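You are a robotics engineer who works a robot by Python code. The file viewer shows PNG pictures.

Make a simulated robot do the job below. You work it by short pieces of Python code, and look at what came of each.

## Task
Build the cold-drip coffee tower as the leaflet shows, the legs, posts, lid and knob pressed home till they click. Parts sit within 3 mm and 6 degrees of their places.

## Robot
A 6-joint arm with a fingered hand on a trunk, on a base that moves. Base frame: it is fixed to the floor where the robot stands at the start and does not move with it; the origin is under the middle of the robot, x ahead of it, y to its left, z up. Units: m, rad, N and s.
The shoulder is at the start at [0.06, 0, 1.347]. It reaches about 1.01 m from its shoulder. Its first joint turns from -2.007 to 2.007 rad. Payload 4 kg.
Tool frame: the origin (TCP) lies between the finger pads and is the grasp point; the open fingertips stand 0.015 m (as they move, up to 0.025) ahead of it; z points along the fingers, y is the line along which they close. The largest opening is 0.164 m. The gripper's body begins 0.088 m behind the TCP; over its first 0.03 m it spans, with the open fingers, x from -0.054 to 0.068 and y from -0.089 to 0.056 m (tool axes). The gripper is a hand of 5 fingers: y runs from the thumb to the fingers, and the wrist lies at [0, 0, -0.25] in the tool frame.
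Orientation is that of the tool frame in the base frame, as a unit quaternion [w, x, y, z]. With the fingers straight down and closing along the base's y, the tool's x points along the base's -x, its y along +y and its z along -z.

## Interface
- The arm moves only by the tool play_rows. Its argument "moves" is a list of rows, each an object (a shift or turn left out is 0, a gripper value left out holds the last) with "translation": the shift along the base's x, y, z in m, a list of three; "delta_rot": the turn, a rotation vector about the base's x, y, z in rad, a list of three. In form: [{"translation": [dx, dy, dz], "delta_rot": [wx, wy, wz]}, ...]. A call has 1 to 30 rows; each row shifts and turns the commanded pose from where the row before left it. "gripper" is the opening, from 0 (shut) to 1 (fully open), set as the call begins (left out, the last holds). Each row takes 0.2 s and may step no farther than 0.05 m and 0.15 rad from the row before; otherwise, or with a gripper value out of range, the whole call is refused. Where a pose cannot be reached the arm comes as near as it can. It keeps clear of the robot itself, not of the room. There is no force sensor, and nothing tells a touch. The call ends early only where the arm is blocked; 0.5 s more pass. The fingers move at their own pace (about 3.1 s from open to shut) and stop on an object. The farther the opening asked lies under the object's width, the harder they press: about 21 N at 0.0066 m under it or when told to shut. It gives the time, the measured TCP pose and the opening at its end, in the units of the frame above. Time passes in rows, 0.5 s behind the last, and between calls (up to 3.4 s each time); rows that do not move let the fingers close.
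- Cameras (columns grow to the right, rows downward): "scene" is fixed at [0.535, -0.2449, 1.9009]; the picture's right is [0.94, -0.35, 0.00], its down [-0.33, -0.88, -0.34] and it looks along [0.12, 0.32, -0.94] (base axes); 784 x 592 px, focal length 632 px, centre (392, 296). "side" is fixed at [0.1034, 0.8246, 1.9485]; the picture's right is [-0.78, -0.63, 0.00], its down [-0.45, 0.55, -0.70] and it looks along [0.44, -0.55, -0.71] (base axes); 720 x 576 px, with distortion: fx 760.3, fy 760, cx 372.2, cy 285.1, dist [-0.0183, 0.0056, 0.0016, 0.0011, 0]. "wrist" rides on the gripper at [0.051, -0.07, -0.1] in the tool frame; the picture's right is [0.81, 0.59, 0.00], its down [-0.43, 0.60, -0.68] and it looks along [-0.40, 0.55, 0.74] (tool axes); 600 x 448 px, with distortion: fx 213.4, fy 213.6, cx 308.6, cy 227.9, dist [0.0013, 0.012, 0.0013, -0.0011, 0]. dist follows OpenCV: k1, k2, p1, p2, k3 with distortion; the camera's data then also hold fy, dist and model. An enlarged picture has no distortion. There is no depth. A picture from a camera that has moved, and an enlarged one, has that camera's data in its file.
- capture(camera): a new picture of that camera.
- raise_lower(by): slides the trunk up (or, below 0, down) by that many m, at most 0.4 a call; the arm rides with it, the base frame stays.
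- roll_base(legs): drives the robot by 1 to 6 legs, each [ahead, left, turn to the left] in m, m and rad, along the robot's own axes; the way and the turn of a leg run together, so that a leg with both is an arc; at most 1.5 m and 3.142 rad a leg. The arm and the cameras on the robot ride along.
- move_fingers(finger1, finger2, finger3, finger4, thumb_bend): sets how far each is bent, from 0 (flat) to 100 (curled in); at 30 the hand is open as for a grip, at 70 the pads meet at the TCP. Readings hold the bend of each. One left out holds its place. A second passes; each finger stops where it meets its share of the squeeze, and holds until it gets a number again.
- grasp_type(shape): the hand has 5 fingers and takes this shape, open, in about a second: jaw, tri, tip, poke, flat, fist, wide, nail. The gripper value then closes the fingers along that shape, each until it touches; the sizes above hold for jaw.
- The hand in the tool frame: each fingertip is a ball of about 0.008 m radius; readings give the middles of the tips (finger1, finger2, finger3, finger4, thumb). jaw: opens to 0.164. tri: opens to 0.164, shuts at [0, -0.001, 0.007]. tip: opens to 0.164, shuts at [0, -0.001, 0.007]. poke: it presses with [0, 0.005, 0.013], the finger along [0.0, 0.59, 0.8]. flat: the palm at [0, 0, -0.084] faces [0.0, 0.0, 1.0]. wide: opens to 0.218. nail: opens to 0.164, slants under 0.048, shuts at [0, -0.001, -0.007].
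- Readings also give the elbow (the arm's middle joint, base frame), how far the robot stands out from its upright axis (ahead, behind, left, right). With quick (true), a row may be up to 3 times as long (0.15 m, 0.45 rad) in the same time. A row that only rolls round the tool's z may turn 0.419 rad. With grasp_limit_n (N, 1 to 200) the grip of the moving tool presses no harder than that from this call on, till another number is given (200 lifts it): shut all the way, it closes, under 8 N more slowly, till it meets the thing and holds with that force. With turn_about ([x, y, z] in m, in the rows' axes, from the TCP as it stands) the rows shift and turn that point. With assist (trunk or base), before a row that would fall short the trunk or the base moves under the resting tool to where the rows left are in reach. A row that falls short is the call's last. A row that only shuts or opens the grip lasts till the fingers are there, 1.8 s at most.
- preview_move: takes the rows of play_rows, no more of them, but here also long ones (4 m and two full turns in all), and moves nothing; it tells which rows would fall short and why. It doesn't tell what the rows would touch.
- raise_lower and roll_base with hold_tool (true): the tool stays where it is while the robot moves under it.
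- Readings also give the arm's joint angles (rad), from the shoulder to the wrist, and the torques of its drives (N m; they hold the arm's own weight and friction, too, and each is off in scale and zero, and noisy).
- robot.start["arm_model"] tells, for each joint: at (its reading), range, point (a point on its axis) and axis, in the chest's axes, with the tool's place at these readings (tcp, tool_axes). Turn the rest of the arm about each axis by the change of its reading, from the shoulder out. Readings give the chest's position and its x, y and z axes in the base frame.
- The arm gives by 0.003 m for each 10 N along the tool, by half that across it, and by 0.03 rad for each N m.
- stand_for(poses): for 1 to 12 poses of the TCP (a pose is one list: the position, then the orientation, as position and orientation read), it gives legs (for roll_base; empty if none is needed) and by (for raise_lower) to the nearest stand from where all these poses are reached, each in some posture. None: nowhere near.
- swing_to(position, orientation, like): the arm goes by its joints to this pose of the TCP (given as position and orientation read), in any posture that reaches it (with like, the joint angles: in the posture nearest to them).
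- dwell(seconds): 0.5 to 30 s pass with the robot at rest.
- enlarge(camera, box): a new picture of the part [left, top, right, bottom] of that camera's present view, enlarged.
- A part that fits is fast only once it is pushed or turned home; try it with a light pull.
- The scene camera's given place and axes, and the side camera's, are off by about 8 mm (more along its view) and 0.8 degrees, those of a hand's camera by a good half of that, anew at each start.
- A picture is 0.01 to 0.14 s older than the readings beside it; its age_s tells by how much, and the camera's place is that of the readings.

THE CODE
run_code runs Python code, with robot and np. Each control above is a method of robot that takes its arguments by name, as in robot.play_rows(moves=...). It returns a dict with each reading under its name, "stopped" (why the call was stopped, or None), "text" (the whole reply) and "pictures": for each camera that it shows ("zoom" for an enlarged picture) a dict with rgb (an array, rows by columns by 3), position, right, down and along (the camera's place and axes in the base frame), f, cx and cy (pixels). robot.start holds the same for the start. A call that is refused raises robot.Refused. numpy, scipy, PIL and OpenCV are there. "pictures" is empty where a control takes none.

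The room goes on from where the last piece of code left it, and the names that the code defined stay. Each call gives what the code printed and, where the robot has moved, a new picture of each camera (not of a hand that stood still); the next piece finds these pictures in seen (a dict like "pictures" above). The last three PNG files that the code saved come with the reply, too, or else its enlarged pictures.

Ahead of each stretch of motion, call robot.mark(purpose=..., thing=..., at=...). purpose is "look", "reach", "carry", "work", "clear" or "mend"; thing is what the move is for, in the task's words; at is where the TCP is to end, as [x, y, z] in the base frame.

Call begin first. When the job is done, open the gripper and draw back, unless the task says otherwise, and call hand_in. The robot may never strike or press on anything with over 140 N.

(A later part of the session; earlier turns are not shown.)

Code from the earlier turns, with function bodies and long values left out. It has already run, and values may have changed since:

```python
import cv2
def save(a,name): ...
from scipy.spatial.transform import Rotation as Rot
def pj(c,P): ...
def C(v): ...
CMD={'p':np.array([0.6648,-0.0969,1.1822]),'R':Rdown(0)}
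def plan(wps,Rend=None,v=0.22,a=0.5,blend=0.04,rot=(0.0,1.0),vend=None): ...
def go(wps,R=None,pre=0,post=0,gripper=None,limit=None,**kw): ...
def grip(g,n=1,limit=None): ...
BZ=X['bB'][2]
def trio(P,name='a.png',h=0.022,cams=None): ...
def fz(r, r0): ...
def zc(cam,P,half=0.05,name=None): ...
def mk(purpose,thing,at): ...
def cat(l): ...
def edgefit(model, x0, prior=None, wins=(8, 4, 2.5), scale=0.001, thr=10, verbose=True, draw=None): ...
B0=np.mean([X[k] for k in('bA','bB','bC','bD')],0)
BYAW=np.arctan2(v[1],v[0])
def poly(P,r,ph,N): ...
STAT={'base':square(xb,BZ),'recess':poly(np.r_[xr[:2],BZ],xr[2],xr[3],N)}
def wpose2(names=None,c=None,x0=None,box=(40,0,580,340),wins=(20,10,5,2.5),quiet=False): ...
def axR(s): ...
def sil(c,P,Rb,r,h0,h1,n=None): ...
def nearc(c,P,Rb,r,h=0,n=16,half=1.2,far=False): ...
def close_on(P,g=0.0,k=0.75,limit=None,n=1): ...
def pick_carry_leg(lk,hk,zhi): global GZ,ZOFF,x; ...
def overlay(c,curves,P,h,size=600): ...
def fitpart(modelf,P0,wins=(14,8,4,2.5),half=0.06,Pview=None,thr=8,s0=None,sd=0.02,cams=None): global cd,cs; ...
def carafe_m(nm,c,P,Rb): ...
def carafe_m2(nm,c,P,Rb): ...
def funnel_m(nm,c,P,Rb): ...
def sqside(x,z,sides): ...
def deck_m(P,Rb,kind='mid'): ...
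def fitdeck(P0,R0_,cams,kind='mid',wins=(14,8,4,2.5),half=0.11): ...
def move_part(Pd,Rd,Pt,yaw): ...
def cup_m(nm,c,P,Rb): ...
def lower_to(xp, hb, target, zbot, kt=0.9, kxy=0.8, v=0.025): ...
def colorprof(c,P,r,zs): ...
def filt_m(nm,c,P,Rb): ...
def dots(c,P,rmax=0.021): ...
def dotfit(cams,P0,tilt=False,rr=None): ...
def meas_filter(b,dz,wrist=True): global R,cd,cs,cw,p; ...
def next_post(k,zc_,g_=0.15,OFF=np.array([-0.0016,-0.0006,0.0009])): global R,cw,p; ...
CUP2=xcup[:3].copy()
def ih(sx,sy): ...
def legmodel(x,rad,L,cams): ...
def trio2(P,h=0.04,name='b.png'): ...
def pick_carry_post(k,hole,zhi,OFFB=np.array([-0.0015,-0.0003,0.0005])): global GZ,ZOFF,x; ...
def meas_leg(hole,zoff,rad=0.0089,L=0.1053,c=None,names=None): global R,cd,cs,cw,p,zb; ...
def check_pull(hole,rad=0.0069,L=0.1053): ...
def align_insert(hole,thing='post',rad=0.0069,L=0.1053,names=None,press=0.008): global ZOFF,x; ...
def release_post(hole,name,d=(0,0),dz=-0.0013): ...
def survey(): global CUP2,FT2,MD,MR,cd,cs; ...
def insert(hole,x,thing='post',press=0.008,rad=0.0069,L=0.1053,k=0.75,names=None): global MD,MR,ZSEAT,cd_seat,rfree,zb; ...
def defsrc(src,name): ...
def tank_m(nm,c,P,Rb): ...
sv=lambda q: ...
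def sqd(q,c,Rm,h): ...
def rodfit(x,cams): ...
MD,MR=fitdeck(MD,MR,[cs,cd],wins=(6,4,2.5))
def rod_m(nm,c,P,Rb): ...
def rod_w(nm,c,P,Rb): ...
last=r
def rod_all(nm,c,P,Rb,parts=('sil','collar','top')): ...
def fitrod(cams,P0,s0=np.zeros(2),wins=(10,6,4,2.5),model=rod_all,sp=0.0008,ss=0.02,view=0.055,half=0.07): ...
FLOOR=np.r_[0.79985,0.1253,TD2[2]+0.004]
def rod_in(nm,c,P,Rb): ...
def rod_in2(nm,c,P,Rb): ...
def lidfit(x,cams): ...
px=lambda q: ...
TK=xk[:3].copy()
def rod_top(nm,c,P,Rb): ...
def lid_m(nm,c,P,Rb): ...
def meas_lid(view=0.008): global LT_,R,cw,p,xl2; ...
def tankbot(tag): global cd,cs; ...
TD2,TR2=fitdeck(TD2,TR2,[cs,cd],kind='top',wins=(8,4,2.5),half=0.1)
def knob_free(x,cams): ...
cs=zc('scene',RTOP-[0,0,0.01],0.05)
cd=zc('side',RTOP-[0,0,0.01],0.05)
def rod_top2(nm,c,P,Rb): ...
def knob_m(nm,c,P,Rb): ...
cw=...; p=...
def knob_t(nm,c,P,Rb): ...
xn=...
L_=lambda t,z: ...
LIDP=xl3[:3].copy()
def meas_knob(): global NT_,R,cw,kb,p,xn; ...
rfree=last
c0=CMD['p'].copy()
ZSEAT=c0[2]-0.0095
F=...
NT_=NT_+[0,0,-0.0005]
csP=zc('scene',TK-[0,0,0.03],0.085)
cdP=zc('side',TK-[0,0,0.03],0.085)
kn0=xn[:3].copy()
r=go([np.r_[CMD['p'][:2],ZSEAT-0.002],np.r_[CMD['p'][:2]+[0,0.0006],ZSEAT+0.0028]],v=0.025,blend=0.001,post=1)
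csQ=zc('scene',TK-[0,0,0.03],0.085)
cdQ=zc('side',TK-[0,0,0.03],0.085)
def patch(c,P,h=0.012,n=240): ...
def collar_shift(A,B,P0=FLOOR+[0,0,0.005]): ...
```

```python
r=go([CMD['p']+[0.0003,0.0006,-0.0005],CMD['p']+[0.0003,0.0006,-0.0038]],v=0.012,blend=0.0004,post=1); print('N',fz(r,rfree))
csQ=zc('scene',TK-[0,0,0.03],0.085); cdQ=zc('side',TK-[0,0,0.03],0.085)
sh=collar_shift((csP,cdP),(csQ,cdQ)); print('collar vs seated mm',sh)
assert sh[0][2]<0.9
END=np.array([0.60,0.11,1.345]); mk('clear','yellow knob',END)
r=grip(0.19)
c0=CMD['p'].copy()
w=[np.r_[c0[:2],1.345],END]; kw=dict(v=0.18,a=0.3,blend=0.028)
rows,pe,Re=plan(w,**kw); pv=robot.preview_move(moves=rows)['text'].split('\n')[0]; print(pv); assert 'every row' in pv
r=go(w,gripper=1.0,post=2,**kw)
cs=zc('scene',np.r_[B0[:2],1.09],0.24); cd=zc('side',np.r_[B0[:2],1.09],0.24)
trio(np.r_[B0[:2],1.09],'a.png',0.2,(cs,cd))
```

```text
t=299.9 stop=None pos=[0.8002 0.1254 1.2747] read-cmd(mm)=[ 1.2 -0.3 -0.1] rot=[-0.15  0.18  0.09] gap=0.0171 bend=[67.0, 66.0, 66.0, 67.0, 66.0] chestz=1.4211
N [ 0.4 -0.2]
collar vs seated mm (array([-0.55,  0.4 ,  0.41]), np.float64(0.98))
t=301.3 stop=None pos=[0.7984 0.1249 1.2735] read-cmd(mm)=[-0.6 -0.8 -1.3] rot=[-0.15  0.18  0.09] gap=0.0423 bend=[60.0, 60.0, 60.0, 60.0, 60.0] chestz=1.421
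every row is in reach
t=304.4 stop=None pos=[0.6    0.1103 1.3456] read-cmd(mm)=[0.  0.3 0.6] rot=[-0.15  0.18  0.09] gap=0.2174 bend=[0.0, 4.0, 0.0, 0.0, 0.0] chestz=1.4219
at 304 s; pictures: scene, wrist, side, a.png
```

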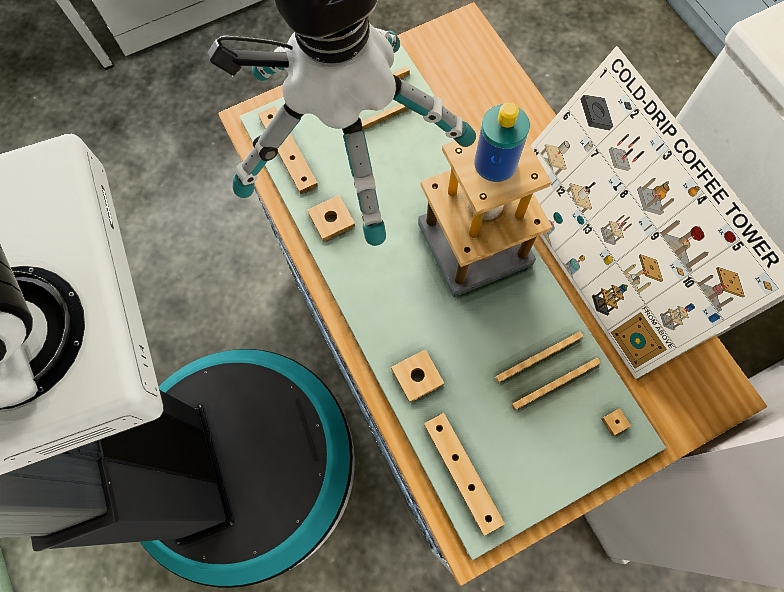

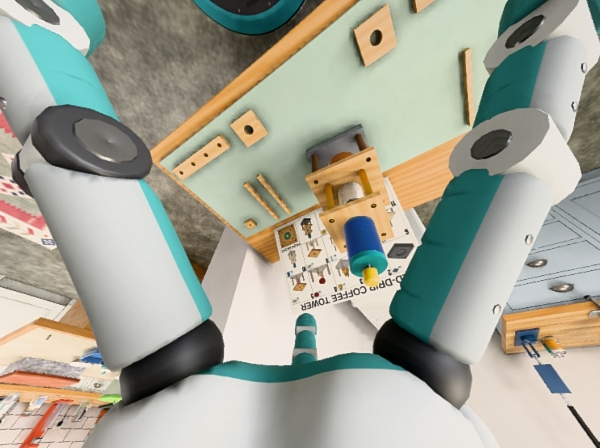

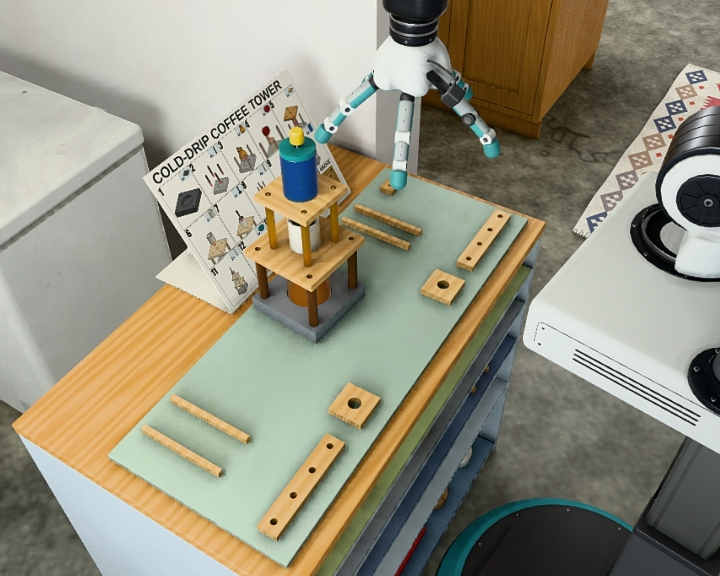

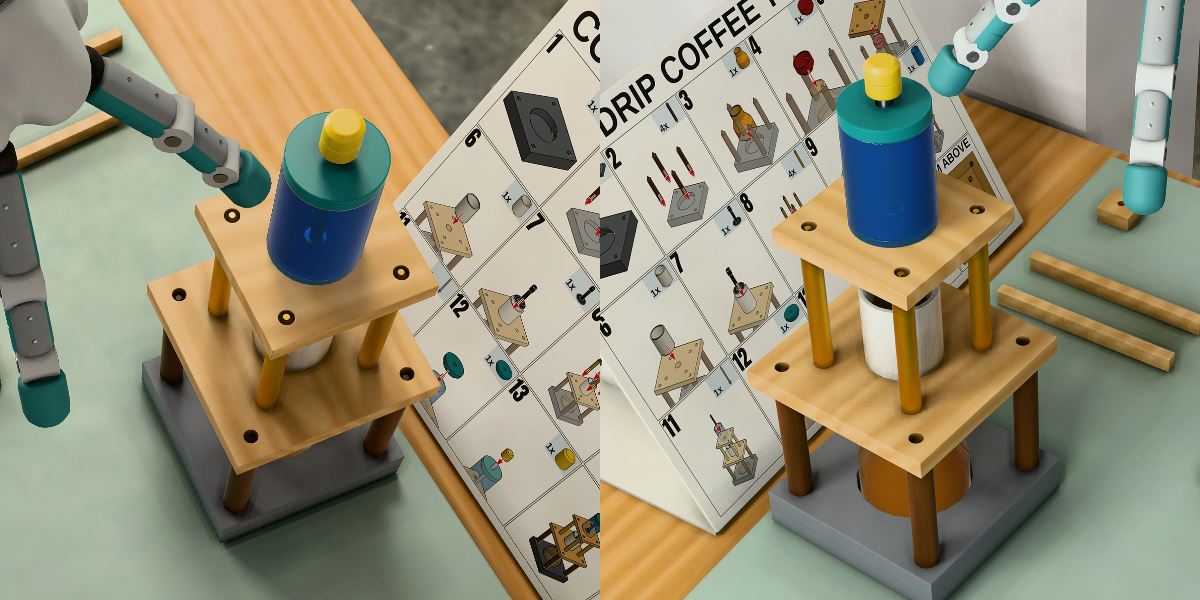

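```python
cams={'s':cs,'d':cd}
xb_=edgefit(lambda x:[(c,STAT['base'][0]+np.r_[x,0],STAT['base'][1]) for c in (cs,cd)],np.zeros(2),wins=(6,4,2.5)); print('base shift mm',np.round(xb_*1000,2))
MD,MR=fitdeck(MD,MR,[cs,cd],wins=(6,4,2.5)); print('mid - axis',np.round((MD-B0)*1000,2))
TD2,TR2=fitdeck(TD2,TR2,[cs,cd],kind='top',wins=(6,4,2.5)); print('top - axis',np.round((TD2-B0)*1000,2))
Rb0=Rot.from_euler('z',BYAW).as_matrix()
for sx,sy in ((1,1),(-1,1),(1,-1),(-1,-1)):
    for nm,P0,rad,h1 in (('leg',B0*[1,1,0]+[0,0,BZ]+Rb0@[0.058*sx,0.058*sy,0],0.0089,0.06),('post',ih(sx,sy),0.0069,0.06)):
        m=lambda x:[(c,)+cat([sil(c,x[:3],axR(x[3:5]),rad,0.002,h1),nearc(c,x[:3],axR(x[3:5]),rad)]) for c in (cs,cd)]
        x_=edgefit(m,np.r_[P0,0,0],prior=lambda x:np.r_[(x[:3]-P0)/0.0005,x[3:]/0.005],wins=(4,2.5),scale=[1e-3]*3+[1e-2]*2,verbose=False)
        print(nm,sx,sy,np.round((x_[:3]-P0)*1000,2),np.round(np.degrees(x_[3:]),2),edgefit.st)
xc=fitpart(lambda nm,c,P,Rb:[sil(c,P,Rb,0.027,-0.058,-0.01),nearc(c,P,Rb,0.027,-0.060,n=40)],CUP2,wins=(6,4,2.5),cams=cams,sd=0.005); print('cup - axis',np.round((xc[:3]-B0)*1000,2))
xt_=fitpart(lambda nm,c,P,Rb:[sil(c,P,Rb,0.029,-0.078,-0.004),nearc(c,P,Rb,0.029,-0.080,n=40,half=1.3)],TK,wins=(8,4,2.5),cams=cams,sd=0.01); print('tank - axis',np.round((xt_[:3]-B0)*1000,2))
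xl3=fitpart(lid_m,LIDP,wins=(8,4,2.5),cams=cams,thr=6); print('lid - axis',np.round((xl3[:3]-B0)*1000,2),'lid - tank',np.round((xl3[:3]-xt_[:3])*1000,2))
xn=fitpart(knob_m,np.r_[LIDP[:2],1.2789],half=0.035,wins=(10,6,4,2.5),cams=cams,thr=5,Pview=np.r_[LIDP[:2],1.262]); print('knob - axis',np.round((xn[:3]-B0)*1000,2))
print('collar vs seated',collar_shift((csP,cdP),(cs,cd)))
p,R,cw=wpose2(['topdeck','middeck','lidtop','base'],box=(200,60,500,330))
trio(np.r_[B0[:2],0.96],'b.png',0.1,(cw,cs,cd))
```

```text
inliers ['16/100', '58/100']
base shift mm [-0.04 -0.49]
inliers ['97/240', '97/240']
deck [0.8002 0.1265 1.0422] yaw 2.82 normal tilt [ 0.03 -0.1 ] sd [0.05 0.05 0.07]
mid - axis [  0.71   0.78 119.07]
inliers ['94/160', '87/160']
deck [0.7997 0.1255 1.1593] yaw -87.22 normal tilt [-0.01  0.02] sd [0.04 0.04 0.06]
top - axis [  0.21  -0.19 236.18]
leg 1 1 [ 0.13 -0.3   0.09] [ 0.02 -0.02] ['1/112', '91/112']
post 1 1 [ 0.09 -0.14  0.17] [0.02 0.01] ['0/112', '101/112']
leg -1 1 [ 0.11 -0.28  0.15] [0.1  0.27] ['64/112', '104/112']
post -1 1 [-0.   -0.08  0.23] [0.03 0.05] ['83/112', '110/112']
leg 1 -1 [ 0.17  0.07 -0.24] [0.03 0.05] ['85/112', '1/112']
post 1 -1 [-0.02 -0.11 -1.39] [-0.15 -0.09] ['88/112', '10/112']
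leg -1 -1 [ 0.08 -0.01  0.33] [-0.35  0.4 ] ['70/112', '105/112']
post -1 -1 [ 0.01 -0.16  0.09] [-0.01  0.12] ['99/112', '83/112']
inliers ['39/120', '109/120']
part [0.7999 0.1257 1.1026] tilt [ 0.11 -0.08] sd [0.25 0.24 0.11] [0.29 0.29]
cup - axis [  0.39  -0.03 179.49]
inliers ['162/162', '131/162']
part [0.799  0.1261 1.2396] tilt [-0.1  -0.14] sd [0.06 0.07 0.07] [0.07 0.08]
tank - axis [ -0.52   0.44 316.44]
inliers ['65/108', '79/108']
part [0.7992 0.1263 1.2489] tilt [ 0.9  -0.04] sd [0.06 0.05 0.07] [0.18 0.18]
lid - axis [ -0.36   0.6  325.73] lid - tank [0.16 0.16 9.28]
inliers ['62/104', '87/104']
part [0.7985 0.1262 1.2787] tilt [0.12 0.55] sd [0.09 0.07 0.06] [0.37 0.37]
knob - axis [ -1.     0.48 355.6 ]
collar vs seated (array([-0.54,  0.48, -0.01]), np.float64(0.98))
wpose [0.5995 0.1104 1.3463] true-cmd [-0.46  0.4   1.3 ] rot [-0.09  0.18  0.15] sd [0.24 0.21 0.14] ['275/584'] dev [-0.4  0.5  0.4]
at 304 s; pictures: a.png, b.png
```

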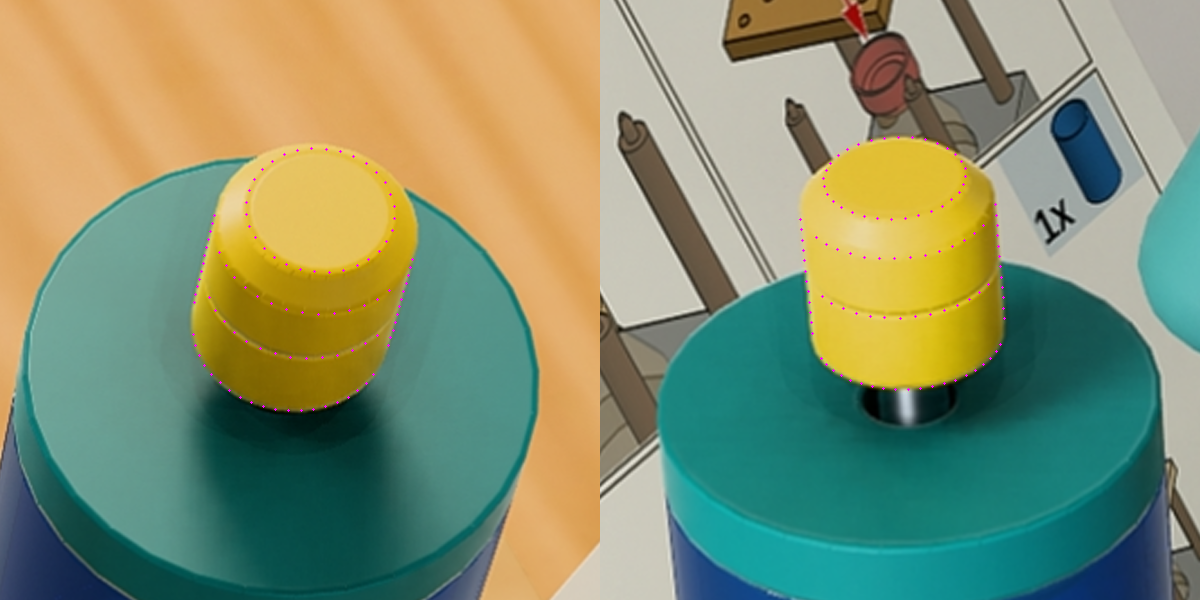

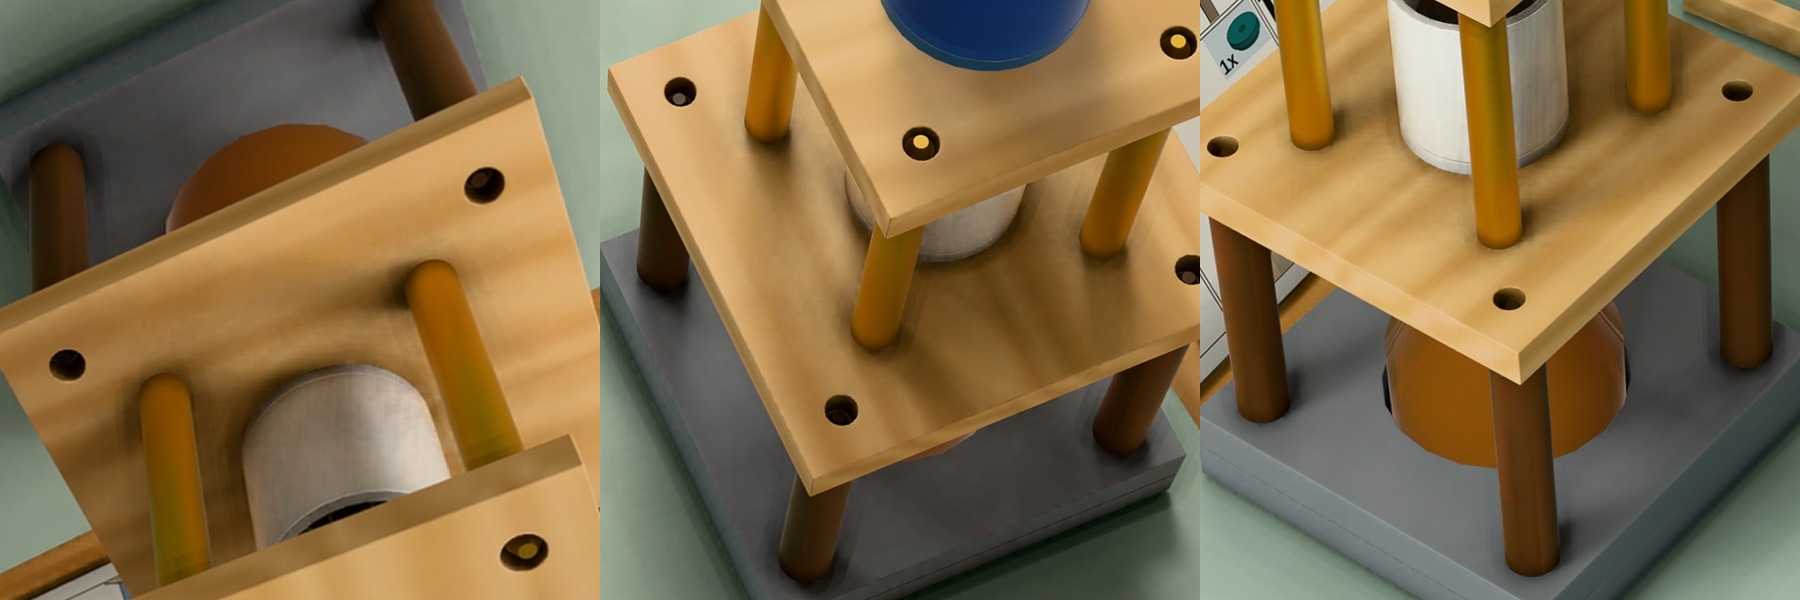

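Request:
hand_in()

```text
Handed in.
```

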